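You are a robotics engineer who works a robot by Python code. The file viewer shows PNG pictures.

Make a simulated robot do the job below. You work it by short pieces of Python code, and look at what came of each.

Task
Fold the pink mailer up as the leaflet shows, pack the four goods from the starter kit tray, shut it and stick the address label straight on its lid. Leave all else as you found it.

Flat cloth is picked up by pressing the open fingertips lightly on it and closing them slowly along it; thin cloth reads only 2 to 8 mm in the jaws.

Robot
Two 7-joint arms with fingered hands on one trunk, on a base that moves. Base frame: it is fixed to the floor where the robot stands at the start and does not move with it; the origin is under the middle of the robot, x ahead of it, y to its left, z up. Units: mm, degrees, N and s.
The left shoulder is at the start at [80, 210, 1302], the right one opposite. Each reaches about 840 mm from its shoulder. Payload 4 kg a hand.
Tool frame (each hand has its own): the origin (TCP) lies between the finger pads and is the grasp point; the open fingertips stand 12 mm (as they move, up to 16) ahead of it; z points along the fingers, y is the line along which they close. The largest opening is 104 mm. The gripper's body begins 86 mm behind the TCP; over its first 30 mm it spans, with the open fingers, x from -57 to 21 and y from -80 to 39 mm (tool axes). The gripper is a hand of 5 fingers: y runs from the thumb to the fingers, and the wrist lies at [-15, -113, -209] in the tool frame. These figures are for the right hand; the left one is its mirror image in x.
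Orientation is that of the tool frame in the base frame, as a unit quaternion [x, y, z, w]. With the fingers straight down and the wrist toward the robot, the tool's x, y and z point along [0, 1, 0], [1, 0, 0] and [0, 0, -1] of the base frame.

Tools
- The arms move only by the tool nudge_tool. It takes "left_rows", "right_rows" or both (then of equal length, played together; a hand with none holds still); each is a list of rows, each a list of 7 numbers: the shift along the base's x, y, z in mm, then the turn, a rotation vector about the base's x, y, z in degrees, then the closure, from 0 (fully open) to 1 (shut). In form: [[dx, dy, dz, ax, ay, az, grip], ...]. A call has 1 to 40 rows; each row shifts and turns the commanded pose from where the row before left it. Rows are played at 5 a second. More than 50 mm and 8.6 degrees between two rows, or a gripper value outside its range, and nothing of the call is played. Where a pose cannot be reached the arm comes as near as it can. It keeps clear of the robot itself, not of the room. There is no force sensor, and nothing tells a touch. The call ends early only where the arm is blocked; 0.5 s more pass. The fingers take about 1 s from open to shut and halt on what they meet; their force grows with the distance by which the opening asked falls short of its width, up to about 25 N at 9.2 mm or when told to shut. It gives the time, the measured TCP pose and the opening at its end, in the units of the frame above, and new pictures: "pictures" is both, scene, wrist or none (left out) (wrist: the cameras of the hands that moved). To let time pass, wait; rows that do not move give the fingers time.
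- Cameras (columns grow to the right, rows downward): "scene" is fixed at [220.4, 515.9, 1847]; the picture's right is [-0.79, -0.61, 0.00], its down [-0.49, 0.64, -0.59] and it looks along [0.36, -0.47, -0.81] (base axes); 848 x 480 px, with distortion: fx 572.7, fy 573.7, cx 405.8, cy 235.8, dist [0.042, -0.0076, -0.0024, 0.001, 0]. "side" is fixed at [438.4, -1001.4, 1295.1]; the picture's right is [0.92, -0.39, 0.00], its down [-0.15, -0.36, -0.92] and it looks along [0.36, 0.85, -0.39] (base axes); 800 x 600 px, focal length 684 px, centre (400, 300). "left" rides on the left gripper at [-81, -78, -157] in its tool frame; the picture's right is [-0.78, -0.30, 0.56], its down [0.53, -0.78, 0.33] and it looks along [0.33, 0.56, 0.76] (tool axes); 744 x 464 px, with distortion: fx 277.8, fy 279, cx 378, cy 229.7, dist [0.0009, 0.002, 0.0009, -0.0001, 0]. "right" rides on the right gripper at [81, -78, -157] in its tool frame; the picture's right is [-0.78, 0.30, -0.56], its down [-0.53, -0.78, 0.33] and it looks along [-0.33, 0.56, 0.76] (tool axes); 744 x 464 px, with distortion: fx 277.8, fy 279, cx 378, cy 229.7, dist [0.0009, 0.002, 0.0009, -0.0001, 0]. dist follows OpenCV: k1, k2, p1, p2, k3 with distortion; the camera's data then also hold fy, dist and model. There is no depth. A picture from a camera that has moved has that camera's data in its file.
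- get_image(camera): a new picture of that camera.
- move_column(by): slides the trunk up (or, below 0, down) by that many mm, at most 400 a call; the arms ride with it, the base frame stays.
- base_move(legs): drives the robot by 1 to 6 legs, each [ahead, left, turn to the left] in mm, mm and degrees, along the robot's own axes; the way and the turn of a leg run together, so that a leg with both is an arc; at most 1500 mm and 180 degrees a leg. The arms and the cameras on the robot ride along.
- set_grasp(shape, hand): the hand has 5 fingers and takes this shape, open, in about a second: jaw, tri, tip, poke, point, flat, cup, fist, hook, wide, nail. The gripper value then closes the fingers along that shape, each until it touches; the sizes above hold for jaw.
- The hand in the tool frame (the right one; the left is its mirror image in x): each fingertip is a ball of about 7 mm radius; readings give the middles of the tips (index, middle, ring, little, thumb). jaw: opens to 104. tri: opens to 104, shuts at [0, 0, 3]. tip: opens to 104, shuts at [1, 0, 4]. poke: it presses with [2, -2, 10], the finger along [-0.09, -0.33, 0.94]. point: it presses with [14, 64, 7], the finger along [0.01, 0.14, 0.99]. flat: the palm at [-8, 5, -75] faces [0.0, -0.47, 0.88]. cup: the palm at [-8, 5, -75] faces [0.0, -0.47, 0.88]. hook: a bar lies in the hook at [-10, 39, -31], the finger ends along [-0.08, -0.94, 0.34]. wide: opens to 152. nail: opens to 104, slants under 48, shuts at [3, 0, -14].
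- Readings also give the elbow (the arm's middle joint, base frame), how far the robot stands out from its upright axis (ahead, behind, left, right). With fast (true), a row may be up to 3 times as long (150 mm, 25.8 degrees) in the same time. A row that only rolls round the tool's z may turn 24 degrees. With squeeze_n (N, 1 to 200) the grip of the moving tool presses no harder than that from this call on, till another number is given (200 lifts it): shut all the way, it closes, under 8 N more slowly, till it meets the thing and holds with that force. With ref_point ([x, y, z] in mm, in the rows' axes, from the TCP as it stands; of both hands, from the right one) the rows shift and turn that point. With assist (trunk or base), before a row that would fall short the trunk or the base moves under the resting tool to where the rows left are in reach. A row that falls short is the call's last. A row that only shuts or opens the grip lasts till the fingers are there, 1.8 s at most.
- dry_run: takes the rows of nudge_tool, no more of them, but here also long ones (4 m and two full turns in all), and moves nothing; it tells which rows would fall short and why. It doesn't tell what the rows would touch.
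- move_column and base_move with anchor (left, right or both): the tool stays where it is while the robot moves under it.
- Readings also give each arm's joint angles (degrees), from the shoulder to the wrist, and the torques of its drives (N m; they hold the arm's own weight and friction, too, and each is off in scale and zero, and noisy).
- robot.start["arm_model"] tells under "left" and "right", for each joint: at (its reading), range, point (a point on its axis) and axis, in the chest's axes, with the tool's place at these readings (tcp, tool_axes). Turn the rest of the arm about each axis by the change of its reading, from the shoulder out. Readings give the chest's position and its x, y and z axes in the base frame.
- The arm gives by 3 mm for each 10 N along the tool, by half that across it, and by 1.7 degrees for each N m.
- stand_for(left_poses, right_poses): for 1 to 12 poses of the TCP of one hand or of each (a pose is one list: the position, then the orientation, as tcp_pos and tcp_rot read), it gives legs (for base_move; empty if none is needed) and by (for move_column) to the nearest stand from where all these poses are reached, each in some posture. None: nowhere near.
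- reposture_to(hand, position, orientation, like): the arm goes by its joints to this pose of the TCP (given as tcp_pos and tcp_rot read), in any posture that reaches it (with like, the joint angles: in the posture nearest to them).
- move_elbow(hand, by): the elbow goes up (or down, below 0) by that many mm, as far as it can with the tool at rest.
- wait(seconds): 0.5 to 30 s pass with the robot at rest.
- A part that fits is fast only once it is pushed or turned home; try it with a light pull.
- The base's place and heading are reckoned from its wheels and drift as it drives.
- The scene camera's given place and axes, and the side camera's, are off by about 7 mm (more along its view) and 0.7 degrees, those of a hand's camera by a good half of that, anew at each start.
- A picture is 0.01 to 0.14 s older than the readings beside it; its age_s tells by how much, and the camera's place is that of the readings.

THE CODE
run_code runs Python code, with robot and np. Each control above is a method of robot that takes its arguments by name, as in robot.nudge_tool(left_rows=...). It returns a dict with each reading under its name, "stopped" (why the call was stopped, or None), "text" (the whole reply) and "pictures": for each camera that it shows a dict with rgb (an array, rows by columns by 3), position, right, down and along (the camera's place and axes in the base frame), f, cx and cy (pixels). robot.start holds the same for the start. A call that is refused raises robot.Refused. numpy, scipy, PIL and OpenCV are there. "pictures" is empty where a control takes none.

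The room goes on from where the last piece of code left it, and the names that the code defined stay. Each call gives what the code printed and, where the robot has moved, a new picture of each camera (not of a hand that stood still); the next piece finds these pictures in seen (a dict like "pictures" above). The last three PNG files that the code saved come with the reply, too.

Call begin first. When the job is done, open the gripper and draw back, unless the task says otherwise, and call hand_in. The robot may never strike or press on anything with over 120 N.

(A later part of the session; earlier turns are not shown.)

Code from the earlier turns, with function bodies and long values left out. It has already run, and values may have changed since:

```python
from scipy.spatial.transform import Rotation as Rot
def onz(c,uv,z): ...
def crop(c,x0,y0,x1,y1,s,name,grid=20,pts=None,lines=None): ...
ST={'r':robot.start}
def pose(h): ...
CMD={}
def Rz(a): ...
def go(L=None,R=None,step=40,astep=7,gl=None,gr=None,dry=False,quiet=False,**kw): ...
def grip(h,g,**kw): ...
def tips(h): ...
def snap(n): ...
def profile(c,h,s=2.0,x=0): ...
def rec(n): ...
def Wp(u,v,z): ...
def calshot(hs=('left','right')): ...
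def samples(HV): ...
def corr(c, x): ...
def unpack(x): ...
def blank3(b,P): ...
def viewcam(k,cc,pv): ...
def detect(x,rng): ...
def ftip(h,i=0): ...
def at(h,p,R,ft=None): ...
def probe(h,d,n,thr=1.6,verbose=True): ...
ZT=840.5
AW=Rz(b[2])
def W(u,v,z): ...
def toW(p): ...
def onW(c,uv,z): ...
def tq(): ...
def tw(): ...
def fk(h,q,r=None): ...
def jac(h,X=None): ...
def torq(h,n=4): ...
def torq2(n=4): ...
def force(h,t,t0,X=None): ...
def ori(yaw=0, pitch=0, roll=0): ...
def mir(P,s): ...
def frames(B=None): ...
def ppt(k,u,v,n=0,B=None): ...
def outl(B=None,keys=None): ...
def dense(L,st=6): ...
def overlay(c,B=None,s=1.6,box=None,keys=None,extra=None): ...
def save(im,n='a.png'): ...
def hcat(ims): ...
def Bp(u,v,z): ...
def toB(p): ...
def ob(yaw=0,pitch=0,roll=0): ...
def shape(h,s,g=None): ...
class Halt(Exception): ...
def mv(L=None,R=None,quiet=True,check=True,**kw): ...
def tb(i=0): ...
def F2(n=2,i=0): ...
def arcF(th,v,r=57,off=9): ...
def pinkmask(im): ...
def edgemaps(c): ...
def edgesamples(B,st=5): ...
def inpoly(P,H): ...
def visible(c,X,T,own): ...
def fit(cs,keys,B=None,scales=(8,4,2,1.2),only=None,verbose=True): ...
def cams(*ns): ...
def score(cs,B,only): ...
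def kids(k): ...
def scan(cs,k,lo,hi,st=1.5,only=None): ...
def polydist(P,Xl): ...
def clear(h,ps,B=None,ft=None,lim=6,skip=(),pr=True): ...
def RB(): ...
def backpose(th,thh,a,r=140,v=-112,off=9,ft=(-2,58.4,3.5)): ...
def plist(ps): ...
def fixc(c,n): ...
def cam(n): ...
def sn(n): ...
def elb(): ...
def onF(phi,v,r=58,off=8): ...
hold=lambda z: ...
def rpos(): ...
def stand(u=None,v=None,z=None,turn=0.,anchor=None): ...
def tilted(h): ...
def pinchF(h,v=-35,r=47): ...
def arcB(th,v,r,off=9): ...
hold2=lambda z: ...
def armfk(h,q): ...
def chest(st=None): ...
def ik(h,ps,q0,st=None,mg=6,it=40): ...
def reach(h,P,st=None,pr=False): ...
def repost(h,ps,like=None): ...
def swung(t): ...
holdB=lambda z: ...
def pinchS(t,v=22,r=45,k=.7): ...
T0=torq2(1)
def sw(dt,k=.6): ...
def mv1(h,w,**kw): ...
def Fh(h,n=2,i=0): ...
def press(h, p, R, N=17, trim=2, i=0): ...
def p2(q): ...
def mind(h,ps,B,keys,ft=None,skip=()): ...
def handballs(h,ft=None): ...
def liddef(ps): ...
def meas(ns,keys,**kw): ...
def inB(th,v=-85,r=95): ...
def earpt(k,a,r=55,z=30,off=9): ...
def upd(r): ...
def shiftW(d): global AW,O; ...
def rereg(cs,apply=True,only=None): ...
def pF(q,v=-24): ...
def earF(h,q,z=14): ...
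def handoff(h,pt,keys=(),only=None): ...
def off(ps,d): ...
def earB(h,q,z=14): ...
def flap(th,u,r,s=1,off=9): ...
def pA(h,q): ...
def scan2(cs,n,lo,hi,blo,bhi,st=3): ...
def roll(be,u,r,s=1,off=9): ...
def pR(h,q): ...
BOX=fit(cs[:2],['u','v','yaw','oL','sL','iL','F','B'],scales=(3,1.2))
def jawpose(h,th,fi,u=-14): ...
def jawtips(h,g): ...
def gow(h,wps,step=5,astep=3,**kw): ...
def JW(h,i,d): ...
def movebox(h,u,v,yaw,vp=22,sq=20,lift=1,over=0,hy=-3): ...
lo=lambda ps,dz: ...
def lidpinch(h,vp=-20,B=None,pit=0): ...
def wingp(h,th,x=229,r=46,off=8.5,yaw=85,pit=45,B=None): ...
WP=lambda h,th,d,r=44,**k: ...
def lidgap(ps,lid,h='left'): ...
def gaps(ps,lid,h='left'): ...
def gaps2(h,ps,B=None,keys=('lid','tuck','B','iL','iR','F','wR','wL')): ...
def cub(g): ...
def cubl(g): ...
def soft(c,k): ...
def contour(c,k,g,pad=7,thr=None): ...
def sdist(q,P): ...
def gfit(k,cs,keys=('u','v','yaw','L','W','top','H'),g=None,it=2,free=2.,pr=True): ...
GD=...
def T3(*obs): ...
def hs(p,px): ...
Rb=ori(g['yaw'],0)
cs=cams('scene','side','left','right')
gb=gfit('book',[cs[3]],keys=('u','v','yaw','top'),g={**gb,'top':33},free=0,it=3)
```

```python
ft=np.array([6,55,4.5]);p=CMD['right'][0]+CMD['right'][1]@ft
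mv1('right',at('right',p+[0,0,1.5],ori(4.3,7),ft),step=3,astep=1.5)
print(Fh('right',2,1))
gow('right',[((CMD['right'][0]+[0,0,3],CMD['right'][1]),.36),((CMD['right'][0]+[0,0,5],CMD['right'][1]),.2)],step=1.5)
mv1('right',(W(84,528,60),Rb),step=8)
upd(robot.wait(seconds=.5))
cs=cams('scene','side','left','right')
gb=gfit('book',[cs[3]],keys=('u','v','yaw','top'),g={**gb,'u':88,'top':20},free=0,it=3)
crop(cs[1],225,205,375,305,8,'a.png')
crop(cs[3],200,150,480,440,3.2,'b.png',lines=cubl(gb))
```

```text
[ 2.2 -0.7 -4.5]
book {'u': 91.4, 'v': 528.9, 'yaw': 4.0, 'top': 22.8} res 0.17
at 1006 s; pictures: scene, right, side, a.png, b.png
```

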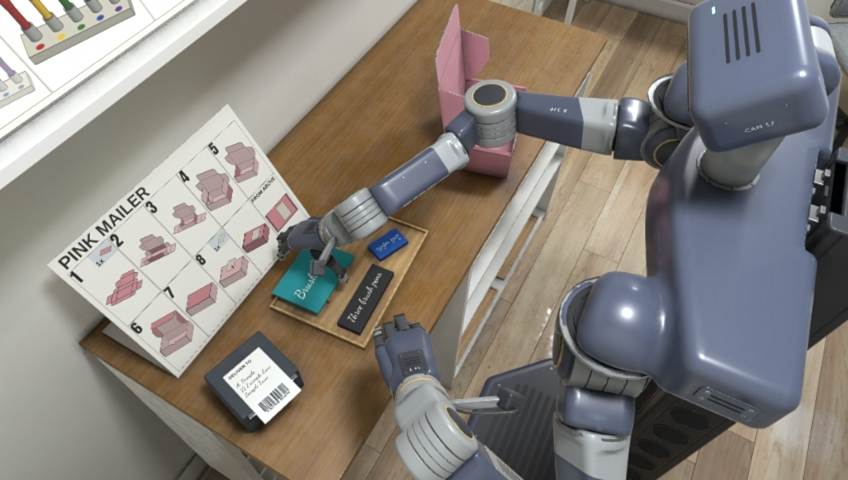

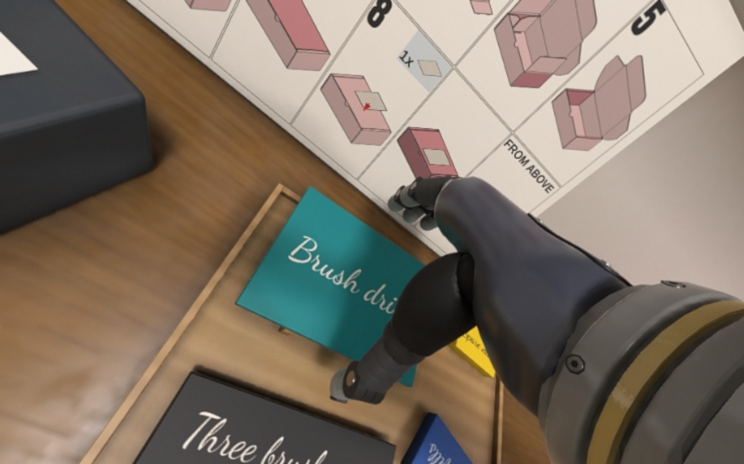

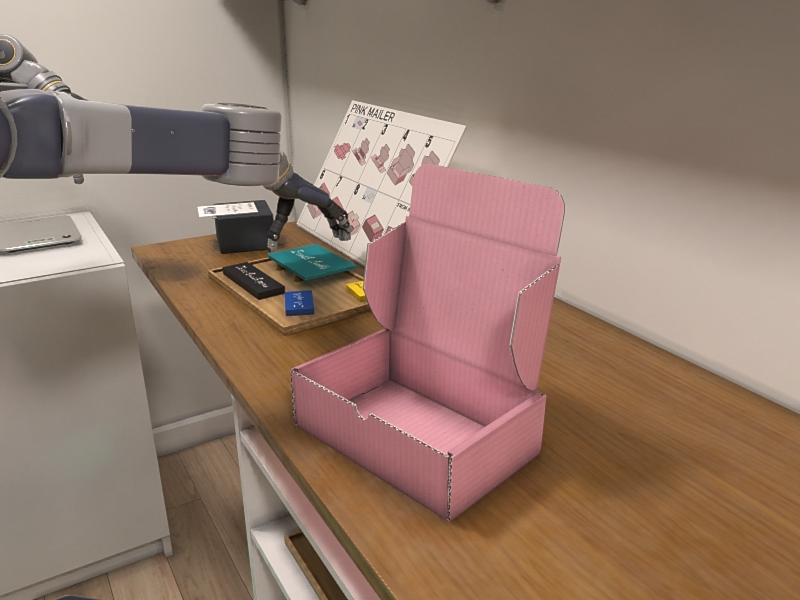

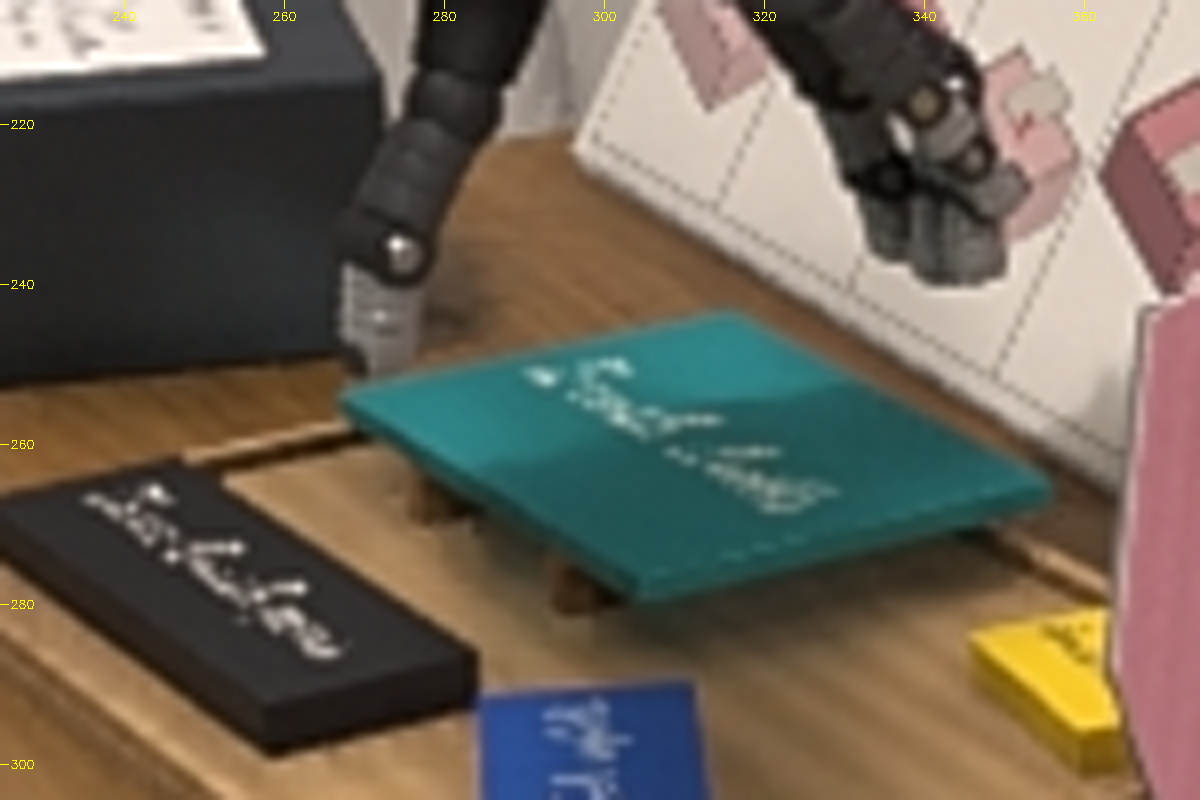

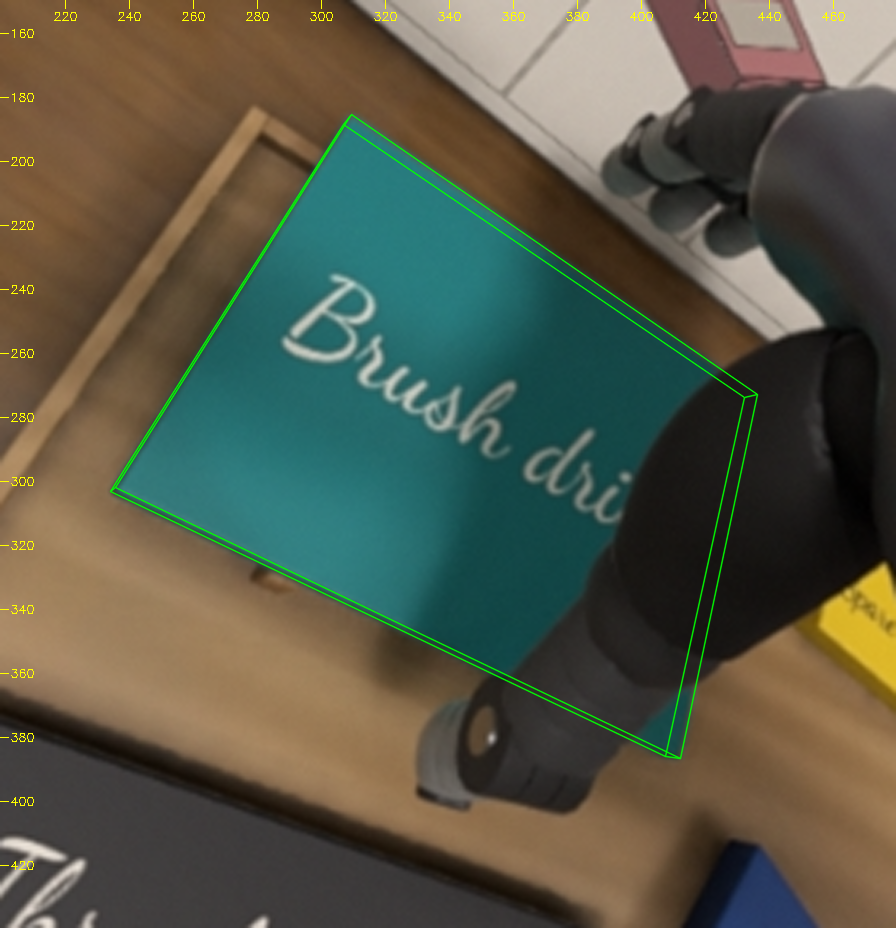

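```python
c=cs[3]
print('leaflet foot',onW(c,(310,128),-5),onW(c,(445,255),-5))
grip('right',.18)
Rb2=ori(4.0,-5)
mv1('right',[(W(89.5,529,45),Rb2)],step=6)
T0['right']=torq('right',2)
mv1('right',[(W(89.5,529,20),Rb2)],step=6)
print(toW(tips('right')).round(1),Fh('right',2,1))
mv1('right',[(W(89.5,529,11.5),Rb2)],step=3)
print(toW(tips('right')).round(1),Fh('right',2,1))
cs=cams('scene','side','left','right')
crop(cs[1],225,205,375,305,8,'a.png')
crop(cs[3],200,130,480,420,3.2,'b.png',lines=cubl(gb))
```

```text
leaflet foot [212.1 635.6  -5. ] [195.9 434.8  -5. ]
right width 124.6 [[6.6, 69.4, -2.9], [-11.0, 69.0, -1.9], [-27.7, 70.2, -6.0], [-42.7, 65.1, -24.8], [0.1, -68.1, -3.4]]
[[158.6 541.4  15.2]
 [159.5 523.8  14.3]
 [162.3 507.2  18.3]
 [159.9 492.1  37.6]
 [ 22.5 524.6  27.3]] [-0.1 -0.   0.1]
[[157.9 540.2   8.3]
 [158.8 522.7   7.4]
 [161.6 506.1  11.4]
 [159.3 490.9  30.6]
 [ 21.8 523.1  20.2]] [ 0.1 -0.2 -1.2]
at 1015 s; pictures: scene, right, side, a.png, b.png
```

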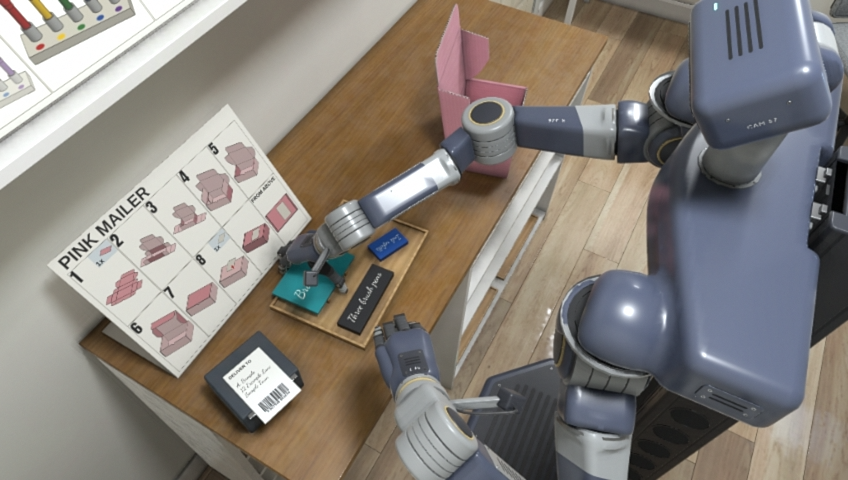

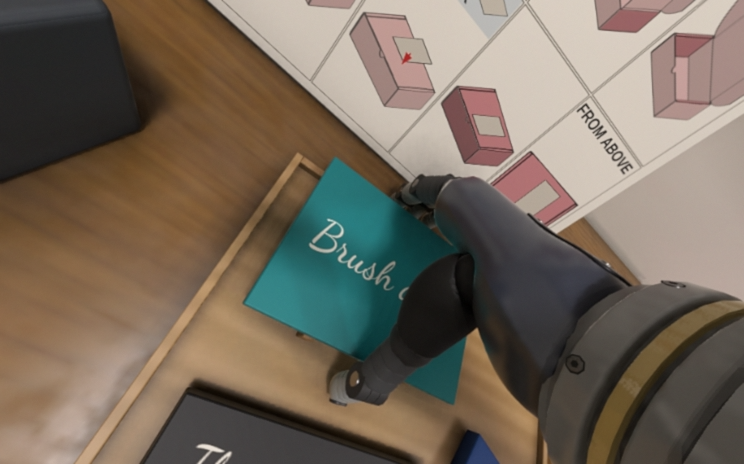

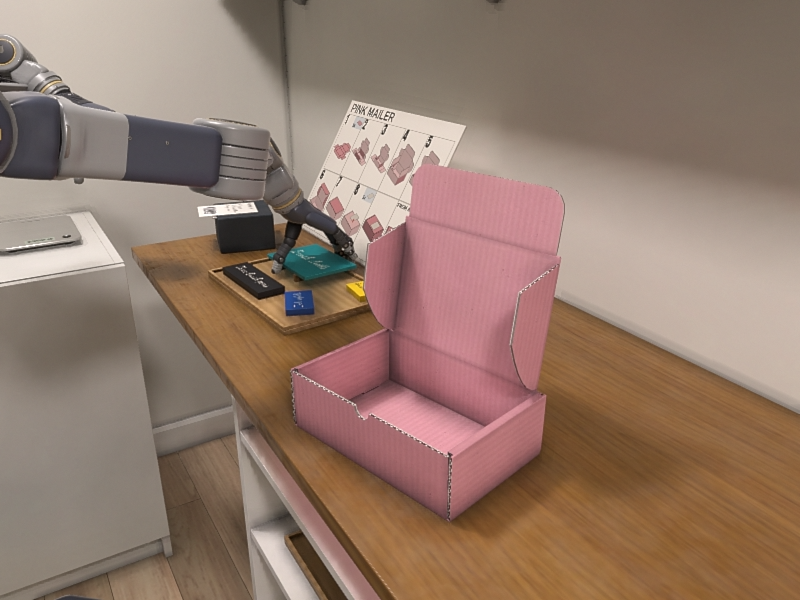

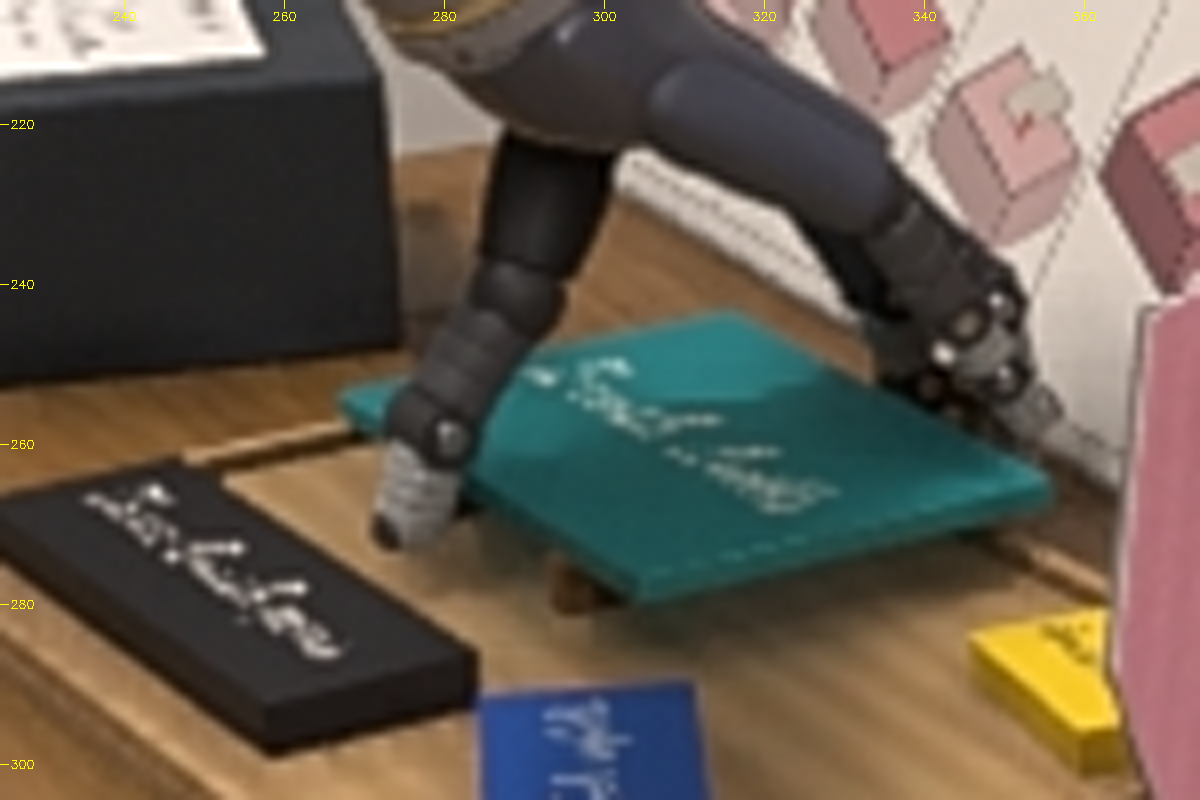

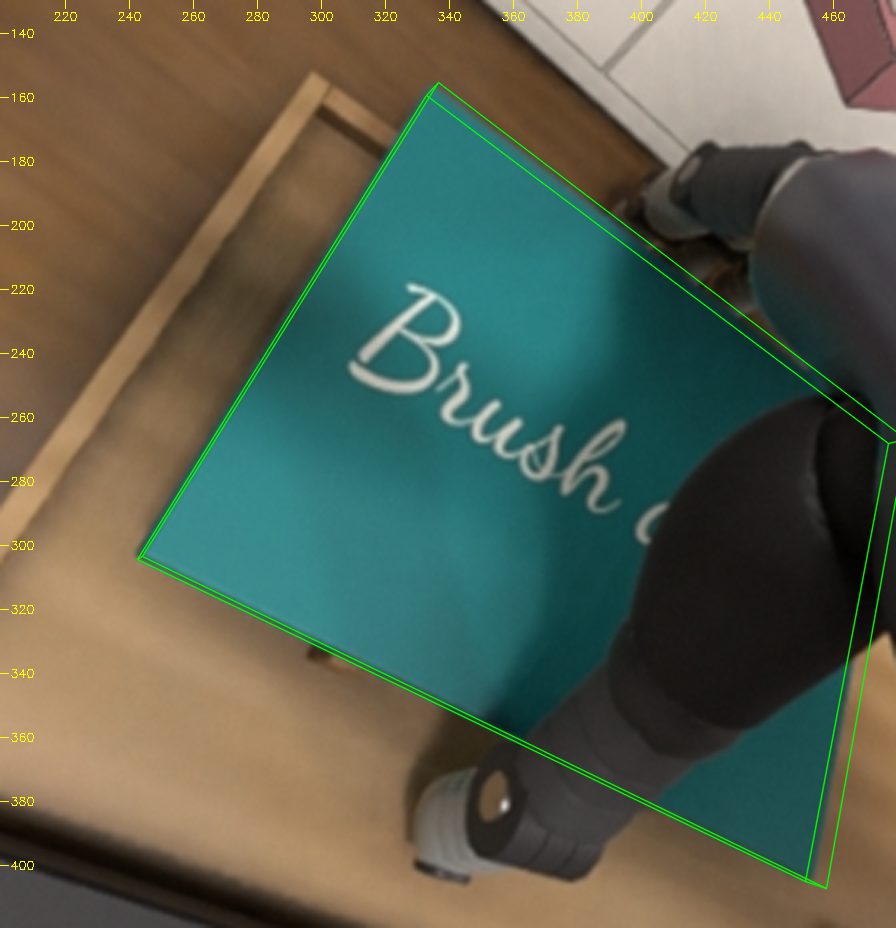

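```python
mv1('right',(CMD['right'][0]+[0,0,3.5],None),step=3)
grip('right',.55,squeeze_n=8)
upd(robot.wait(seconds=.7))
print(toW(tips('right')).round(1),Fh('right',2,1),ST['r']['right_width'])
c1=cams('side','right')
mv1('right',(CMD['right'][0]+[0,0,16],None),step=3)
upd(robot.wait(seconds=1))
print(toW(tips('right')).round(1),Fh('right',2,1),ST['r']['right_width'],ST['r']['right_fingertips'])
cs=cams('scene','side','left','right')
crop(c1[0],245,215,375,295,7,'a.png');crop(cs[1],245,205,375,295,7,'b.png')
crop(cs[3],200,130,480,420,3.2,'c.png')
```

```text
right width 109.4 [[5.3, 61.2, 1.1], [-11.2, 50.2, 3.8], [-27.9, 48.1, 0.6], [-42.0, 53.2, -16.4], [0.2, -67.7, -2.2]]
[[149.5 539.4  10.1]
 [141.2 521.2   8.2]
 [142.8 505.1  12.5]
 [152.3 491.3  31.6]
 [ 29.2 524.5  23.2]] [ 1.1 -0.5 -4.3] 94.8
[[147.6 538.8  23.2]
 [140.3 520.7  22.3]
 [141.9 504.1  24.8]
 [150.7 490.1  44.7]
 [ 27.4 524.7  35.3]] [-0.2  0.   0.7] 94.5 [[6.2, 58.6, 2.4], [-11.4, 50.2, 4.0], [-27.2, 51.0, -0.3], [-42.7, 56.5, -18.9], [-0.3, -61.2, 0.7]]
at 1025 s; pictures: scene, right, side, a.png, b.png, c.png
```

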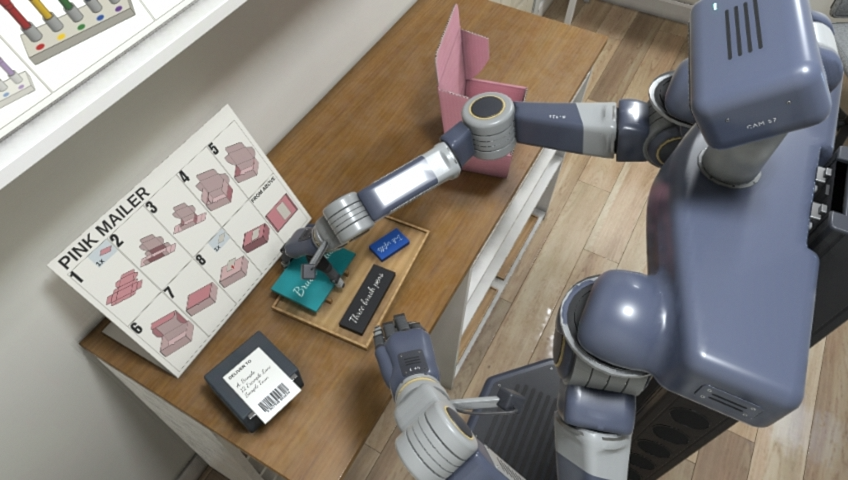

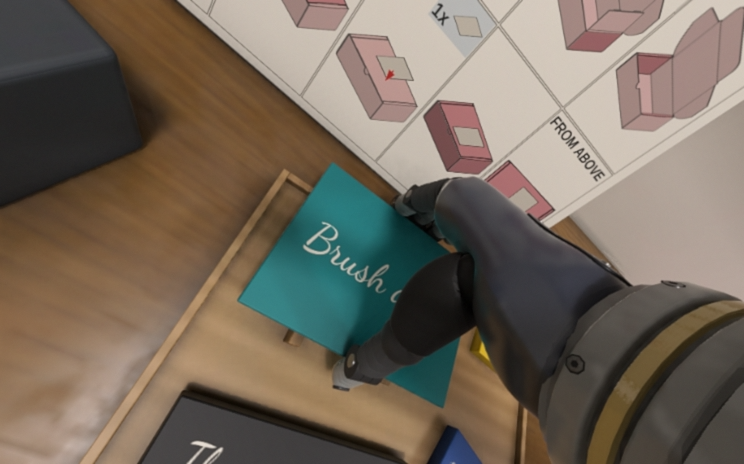

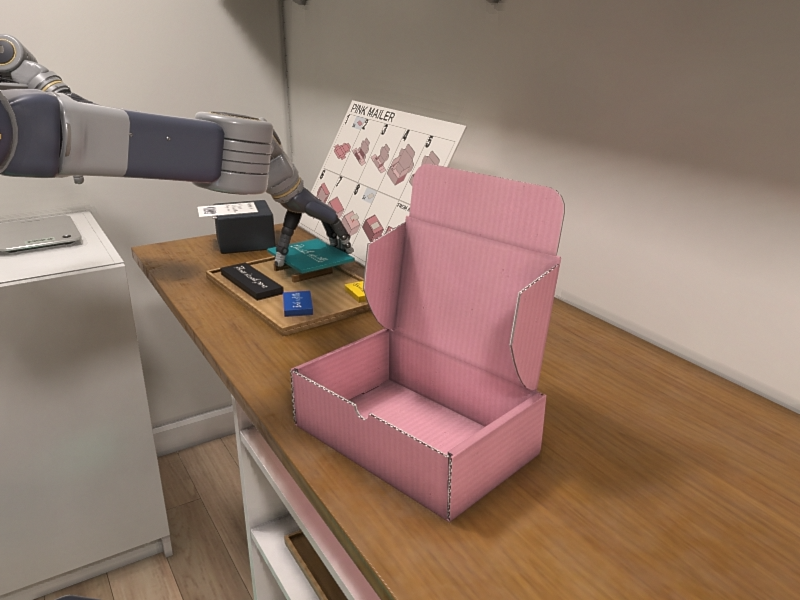

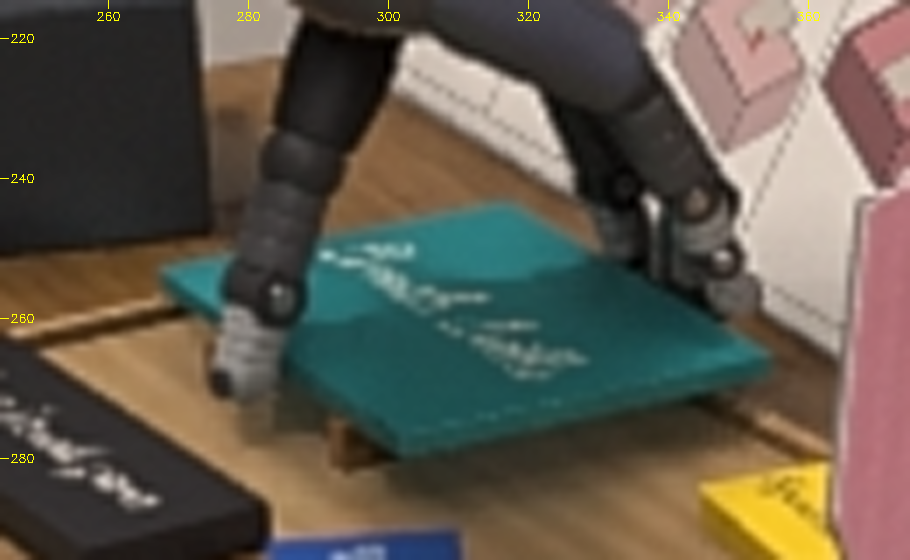

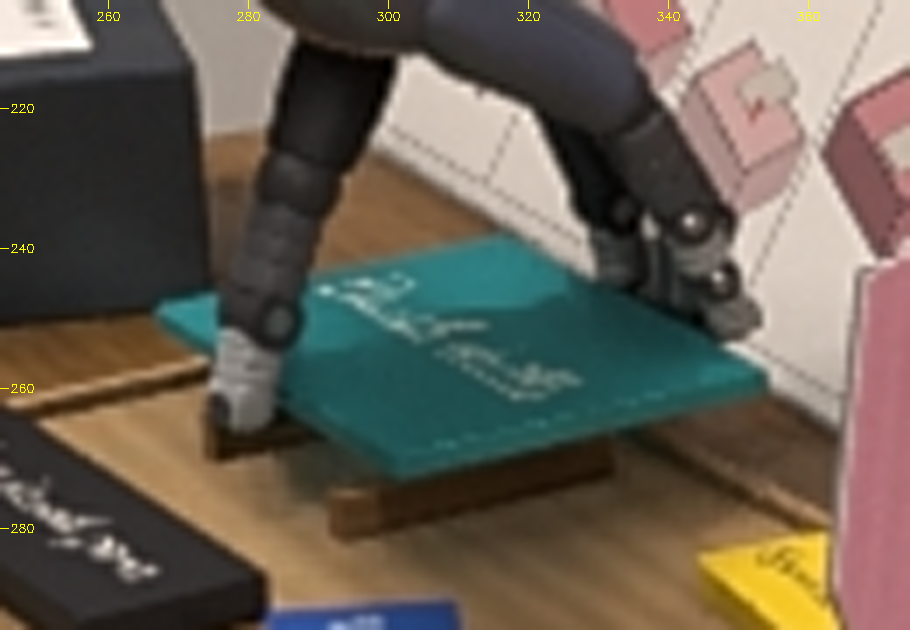

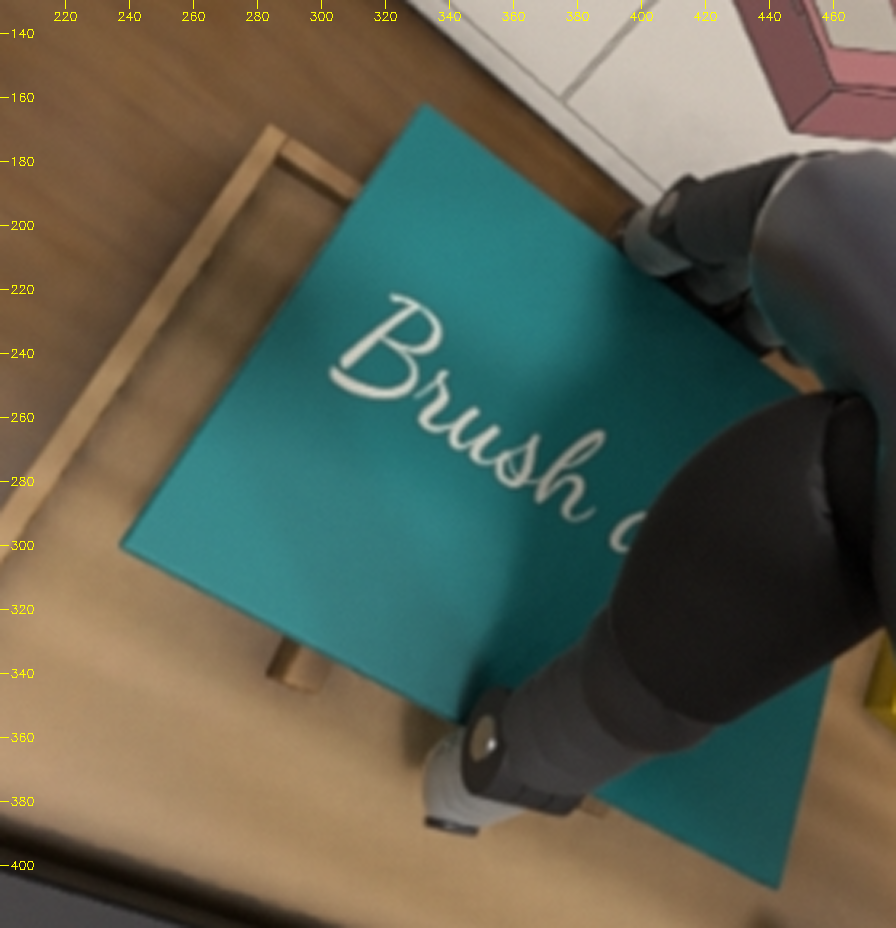

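```python
mv1('right',(CMD['right'][0]+[0,0,30],None),step=6)
upd(robot.wait(seconds=.7))
c=cam('right');zt=toW(pose('right')[0])
gb=gfit('book',[c],keys=('u','v','yaw','top'),g={**gb,'u':zt[0],'v':zt[1],'yaw':2,'top':zt[2]+8},free=0,it=3)
ph=pose('right');bk_p=ph[1].T@(W(gb['u'],gb['v'],gb['top'])-ph[0]);bk_R=ph[1].T@AW@Rz(gb['yaw']);print(bk_p,ST['r']['right_fingertips'])
crop(c,200,130,480,420,3,'a.png',lines=cubl(gb))
def bookpose(u,v,z,dyaw=0,dp=0):
    R=RB()@Rz(dyaw)@Rot.from_euler('y',dp,degrees=True).as_matrix()@bk_R.T
    return (Bp(u,v,z)-R@bk_p,R)
try: Rot
except NameError:
    from scipy.spatial.transform import Rotation as Rot
wp=[(W(70,520,125),CMD['right'][1]),bookpose(-75,260,125,-5),bookpose(-80,0,125)]
print(go(R=wp+[bookpose(0,0,120),bookpose(0,0,20)],dry=True)[:300])
for ps in (bookpose(-80,130,125),bookpose(0,0,120),bookpose(0,0,60),bookpose(0,0,22)): clear('right',ps,lim=12)
```

```text
book {'u': 90.3, 'v': 531.4, 'yaw': 1.5, 'top': 63.9} res 0.26 
[ 2.  -1.3 -3.5] [[6.2, 58.6, 2.4], [-11.4, 50.2, 4.0], [-27.0, 50.7, 0.5], [-42.7, 56.5, -18.9], [-0.6, -62.4, 0.0]]
every row is in reach
right fingertips at the last pose, as now bent (base frame): [[760.0, -362.0, 850.0], [759.0, -382.0, 848.0], [767.0, -395.0, 851.0], [781.0, -406.0, 871.0], [653.0, -420.0, 862.0]]
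every row is in reach
right fingertips at the last pose, as now bent (base frame): [[760.0, -362.0, 850.0], [759.0, -382.0, 848.0], [767.0, -395.0, 851.0], [781.0, -406.0, 871.0], [653.0, -420.0, 862.0]]
right clear
right lid/middleD:11
right F/thumbD:6 B/middleM:1 B/indexD:3 B/littleD:5 B/ringM:5 lid/middleM:1 lid/indexD:4 lid/littleD:5 lid/ringD:5
right table/middleD:5 table/indexD:6 table/ringD:9 base/middleD:2 base/indexD:3 base/ringD:6 F/thumbD:5 B/middleM:-2 B/littleM:3 B/indexD:3 B/ringD:5 lid/middleP:5 lid/littleM:8 lid/ringP:10 lid/indexP:12
at 1030 s; pictures: scene, right, side, a.png
```

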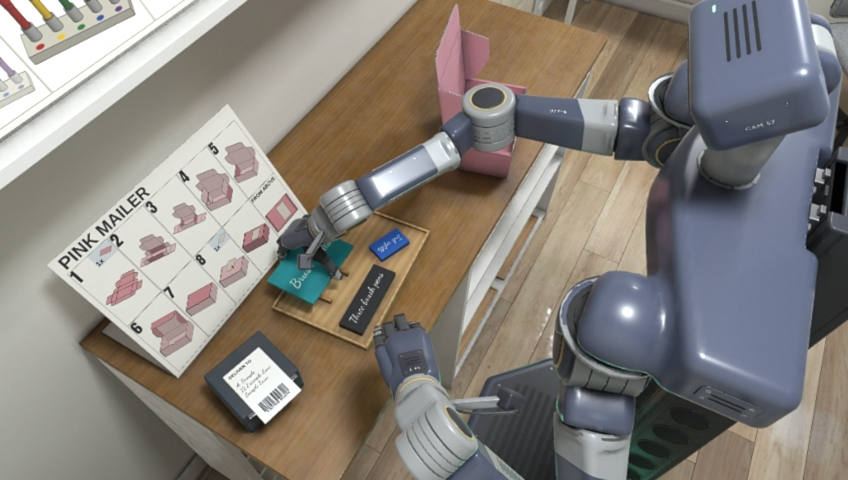

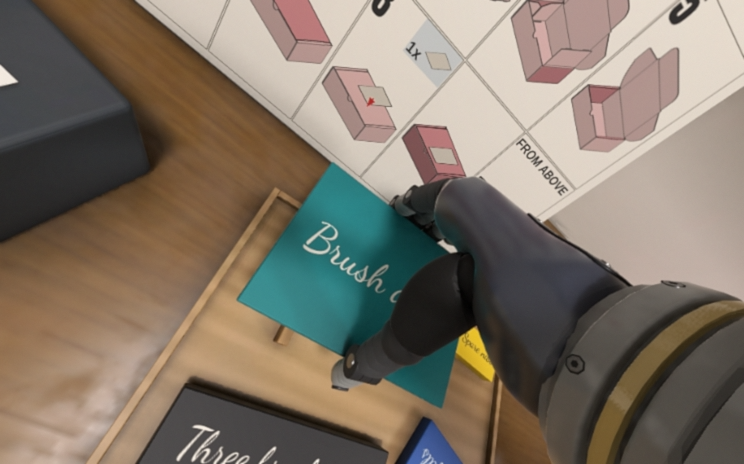

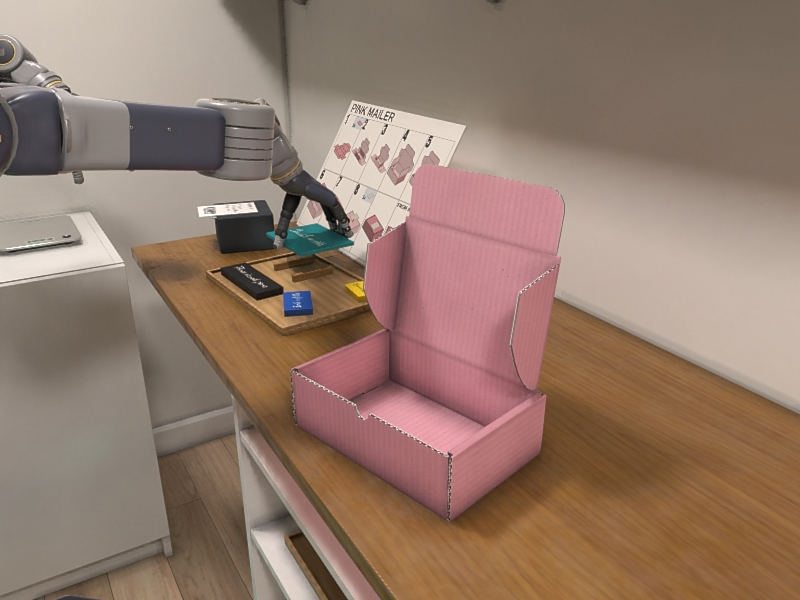

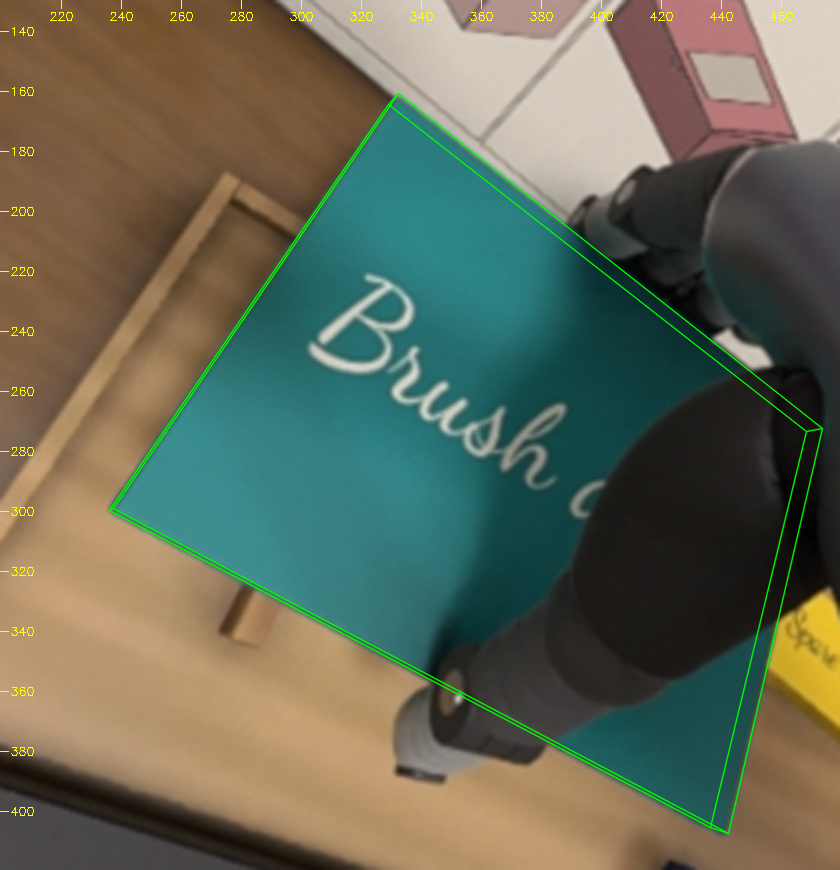

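```python
mv1('right',wp,step=14,astep=3)
mv1('right',bookpose(-12,0,112,0,-4),step=10,astep=2)
upd(robot.wait(seconds=.5));elb()
cs=cams('scene','side','left','right')
B2=fit(cs[:2],['u','v','yaw','lid'],scales=(4,2,1.2))
B3=fit(cs[3:],['u','v','yaw','z'],scales=(8,4,2,1.2));d=ppt('base',0,0,B=B3)-ppt('base',0,0);print(d@RB())
print(toB(tips('right')).round(1))
save(hcat([overlay(cs[3],B3,s=1.6,box=(150,0,650,464)),overlay(cs[1],s=1.6,box=(250,150,650,560))]),'a.png')
```

```text
elbows W [-525.4  796.6  158.1] [-438.  -129.2  322. ] q [106.  51. -58. 125. 106. -95. -35.] [ 92.  83. -92. 101.  87. -54.  -6.]
{'u': -38.3, 'v': -0.8, 'yaw': 13.9, 'lid': -10.7} med 0.97 [560, 608]
{'u': -35.2, 'v': -13.1, 'yaw': 13.9, 'z': -3.0} med 0.99 [431]
[  0.6 -12.5  -4. ]
[[ 32.3   6.7 104.7]
 [ 30.8 -10.6 104.7]
 [ 33.2 -27.5 109.1]
 [ 35.8 -42.2 122.3]
 [-52.7  -3.5 106.4]]
at 1047 s; pictures: scene, right, side, a.png
```

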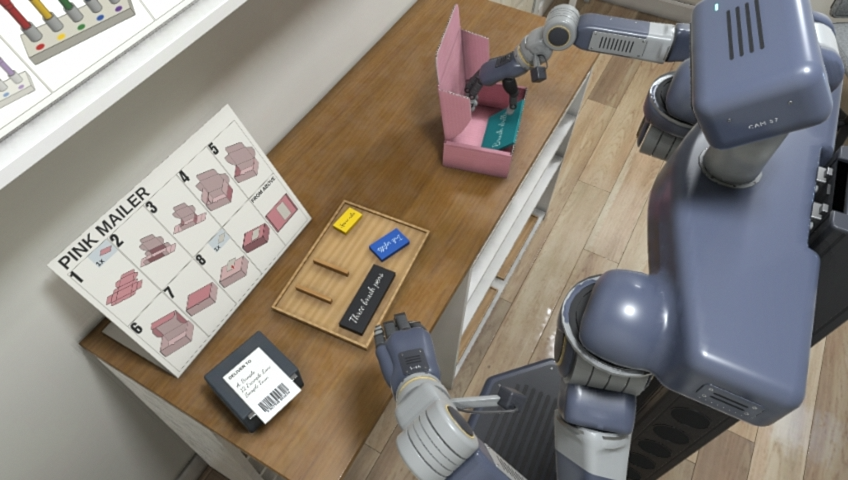

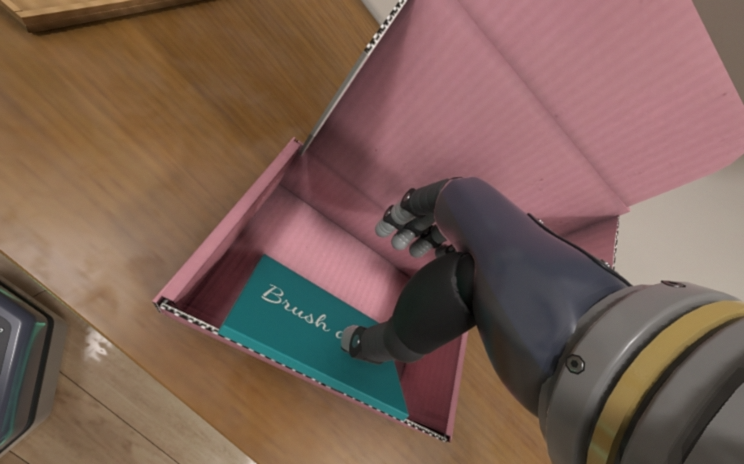

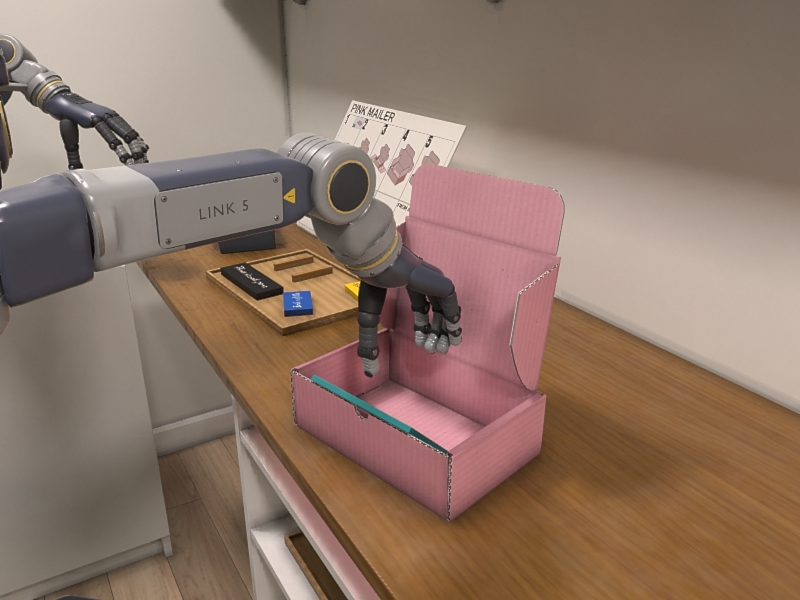

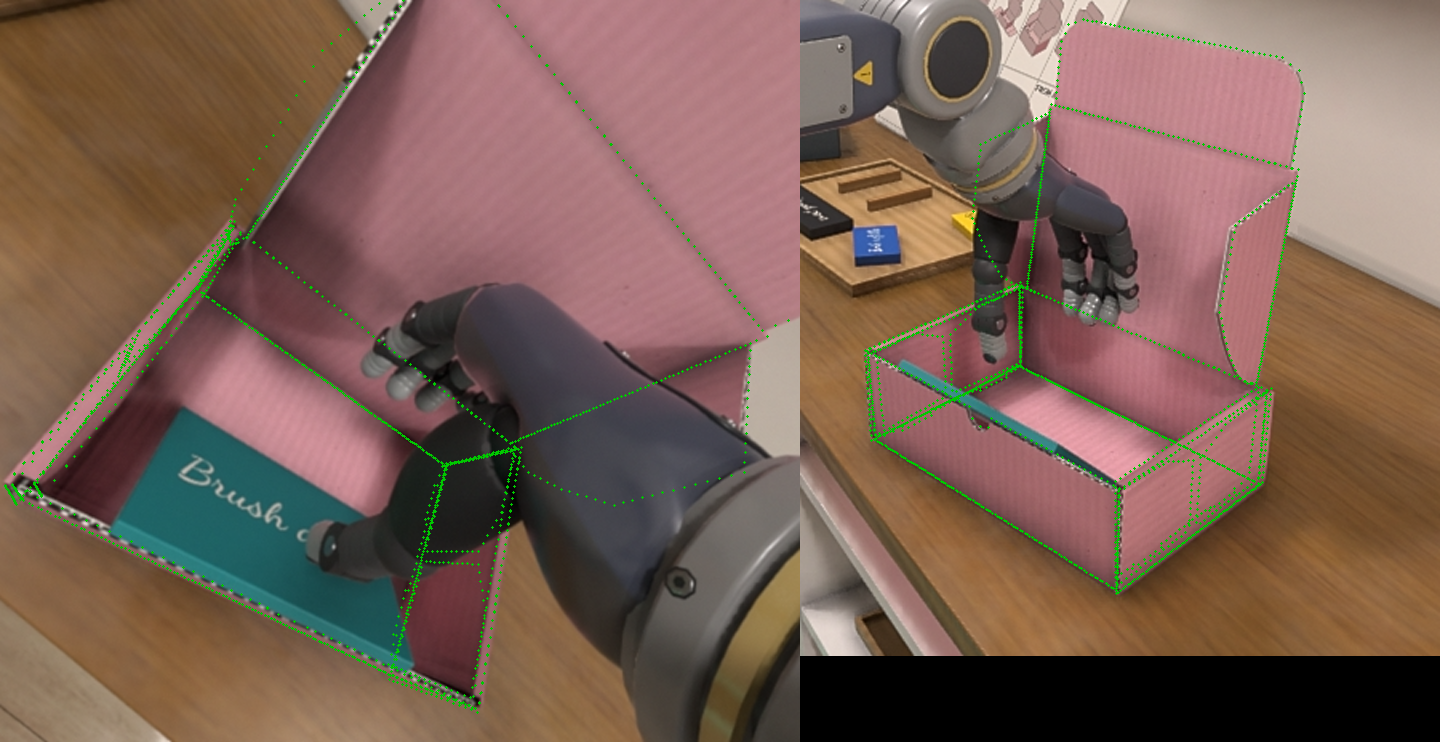

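```python
c=cs[3];B0=dict(BOX);BOX.update(B2)
dR=d.copy()
def onBx(c,uv,z): return (toB(onz(c,uv,ZT+z+dR[2]))-dR@RB()*[1,1,1]).round(1)
print('low-left',onBx(c,(264,256),5),'low edge',onBx(c,(372,320),5))
for z in (65,70,75): print(z,'top-left',onBx(c,(220,329),z),'top-right',onBx(c,(407,413),z))
crop(c,150,220,470,450,4,'a.png')
crop(cs[1],280,340,480,480,6,'b.png')
```

```text
low-left [-0.6 77.1  5. ] low edge [  0.6 -49.6   5. ]
65 top-left [-72.   77.1  65. ] top-right [-67.8 -74.1  65. ]
70 top-left [-72.4  77.5  70. ] top-right [-68.3 -69.9  70. ]
75 top-left [-72.8  77.8  75. ] top-right [-68.8 -65.8  75. ]
at 1047 s; pictures: a.png, b.png
```

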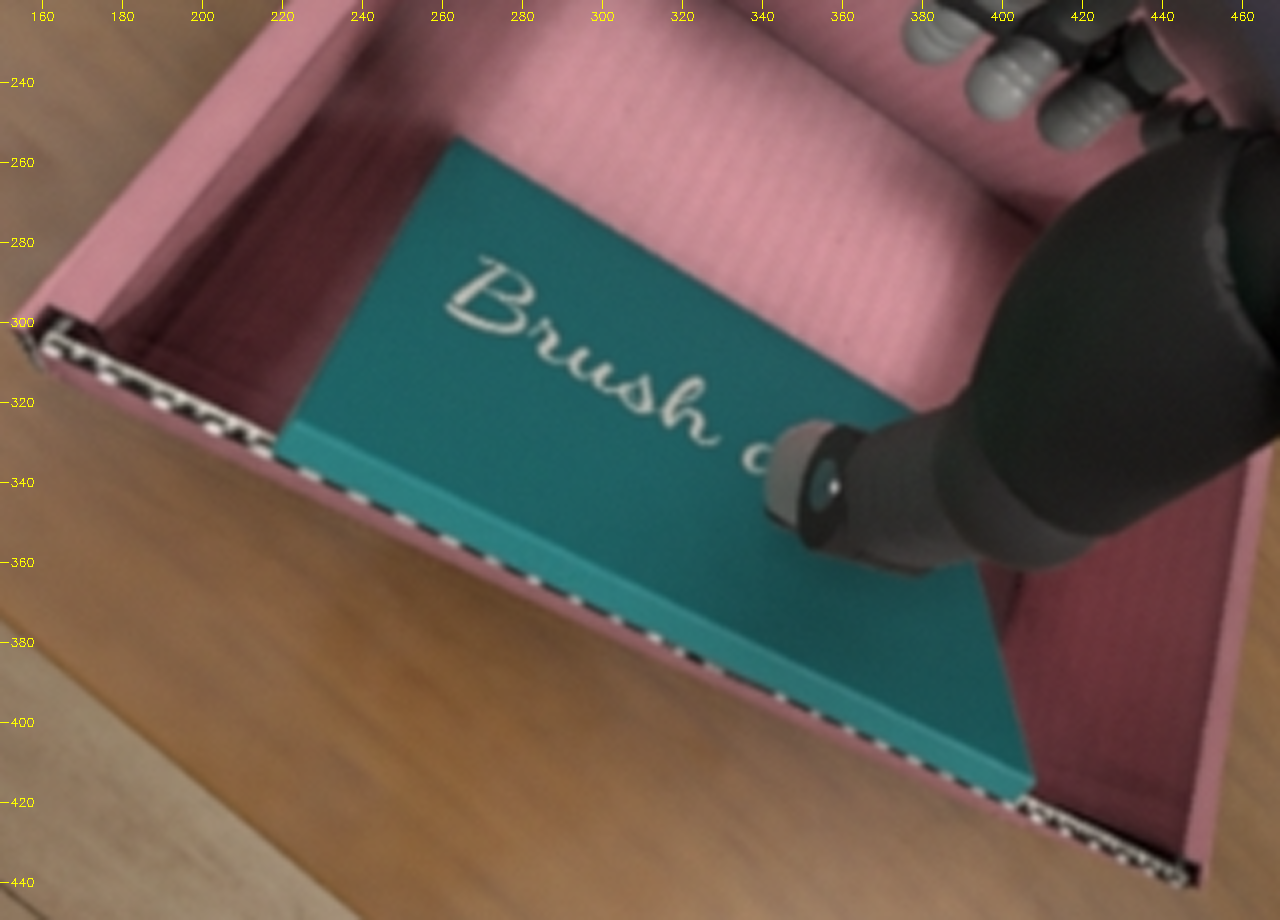

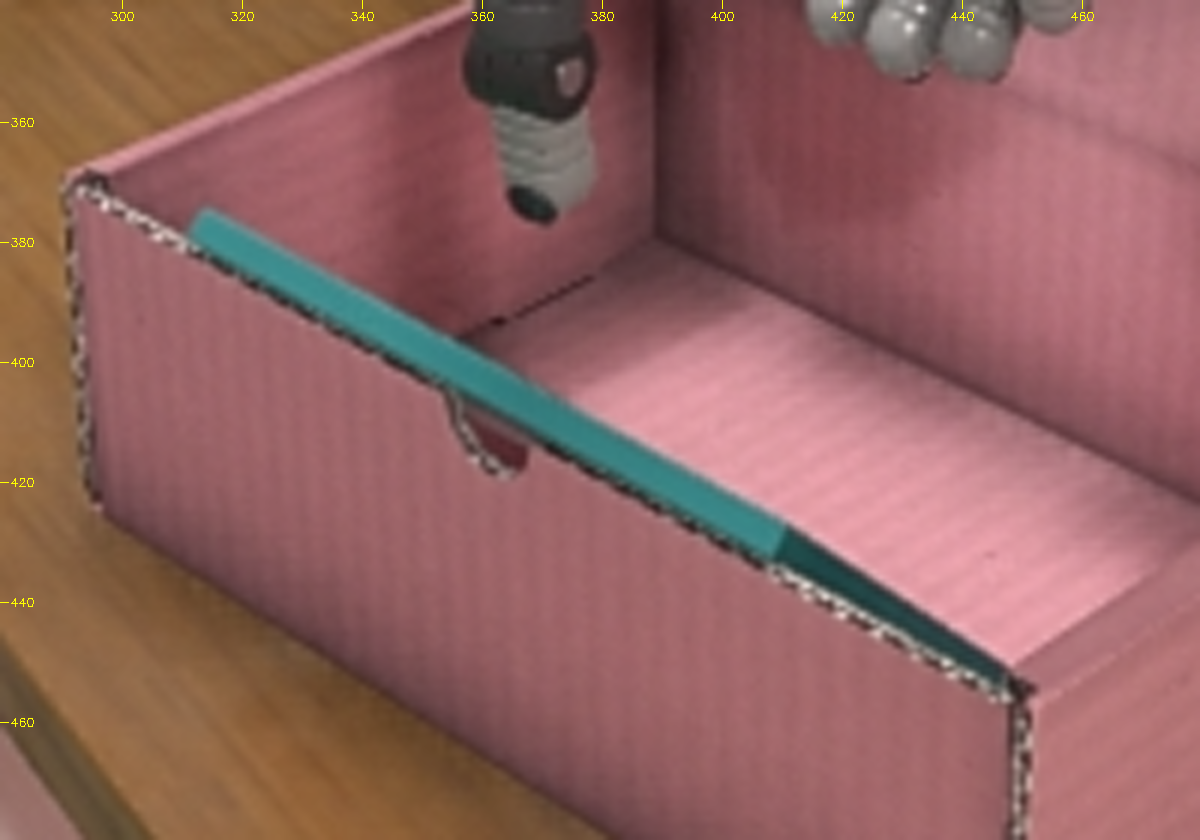

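```python
R0=ob(0,0)
mv1('right',(Bp(-70,12,115)+dR,R0),step=12,astep=3)
grip('right',.5,squeeze_n=20);upd(robot.wait(seconds=.5))
ft=ftip('right',1);print(ft)
P=lambda u,z:at('right',Bp(u,3,z)+dR*[1,1,.5],R0,ft)
for q in ((-28,60),(-17,35),(-6,17)): clear('right',at('right',Bp(q[0],3,q[1]),R0,ft),lim=10)
mv1('right',[P(-27,85),P(-27,62)],step=8)
T0['right']=torq('right',2)
mv1('right',[P(-27,50),P(-22,43),P(-17,35)],step=3)
print(Fh('right',2,1))
cs=cams('scene','side','left','right')
crop(cs[3],150,120,520,464,3,'a.png')
```

```text
right width 77.3 [[6.1, 44.5, 4.2], [-11.2, 44.2, 4.7], [-27.3, 45.5, -0.7], [-42.7, 46.9, -14.0], [0.3, -46.3, 3.3]]
[-11.2  44.2   4.7]
right clear
right clear
right base/middleD:9 base/indexD:9 F/thumbP:7
[-0.3  0.2  0.4]
at 1058 s; pictures: scene, right, side, a.png
```

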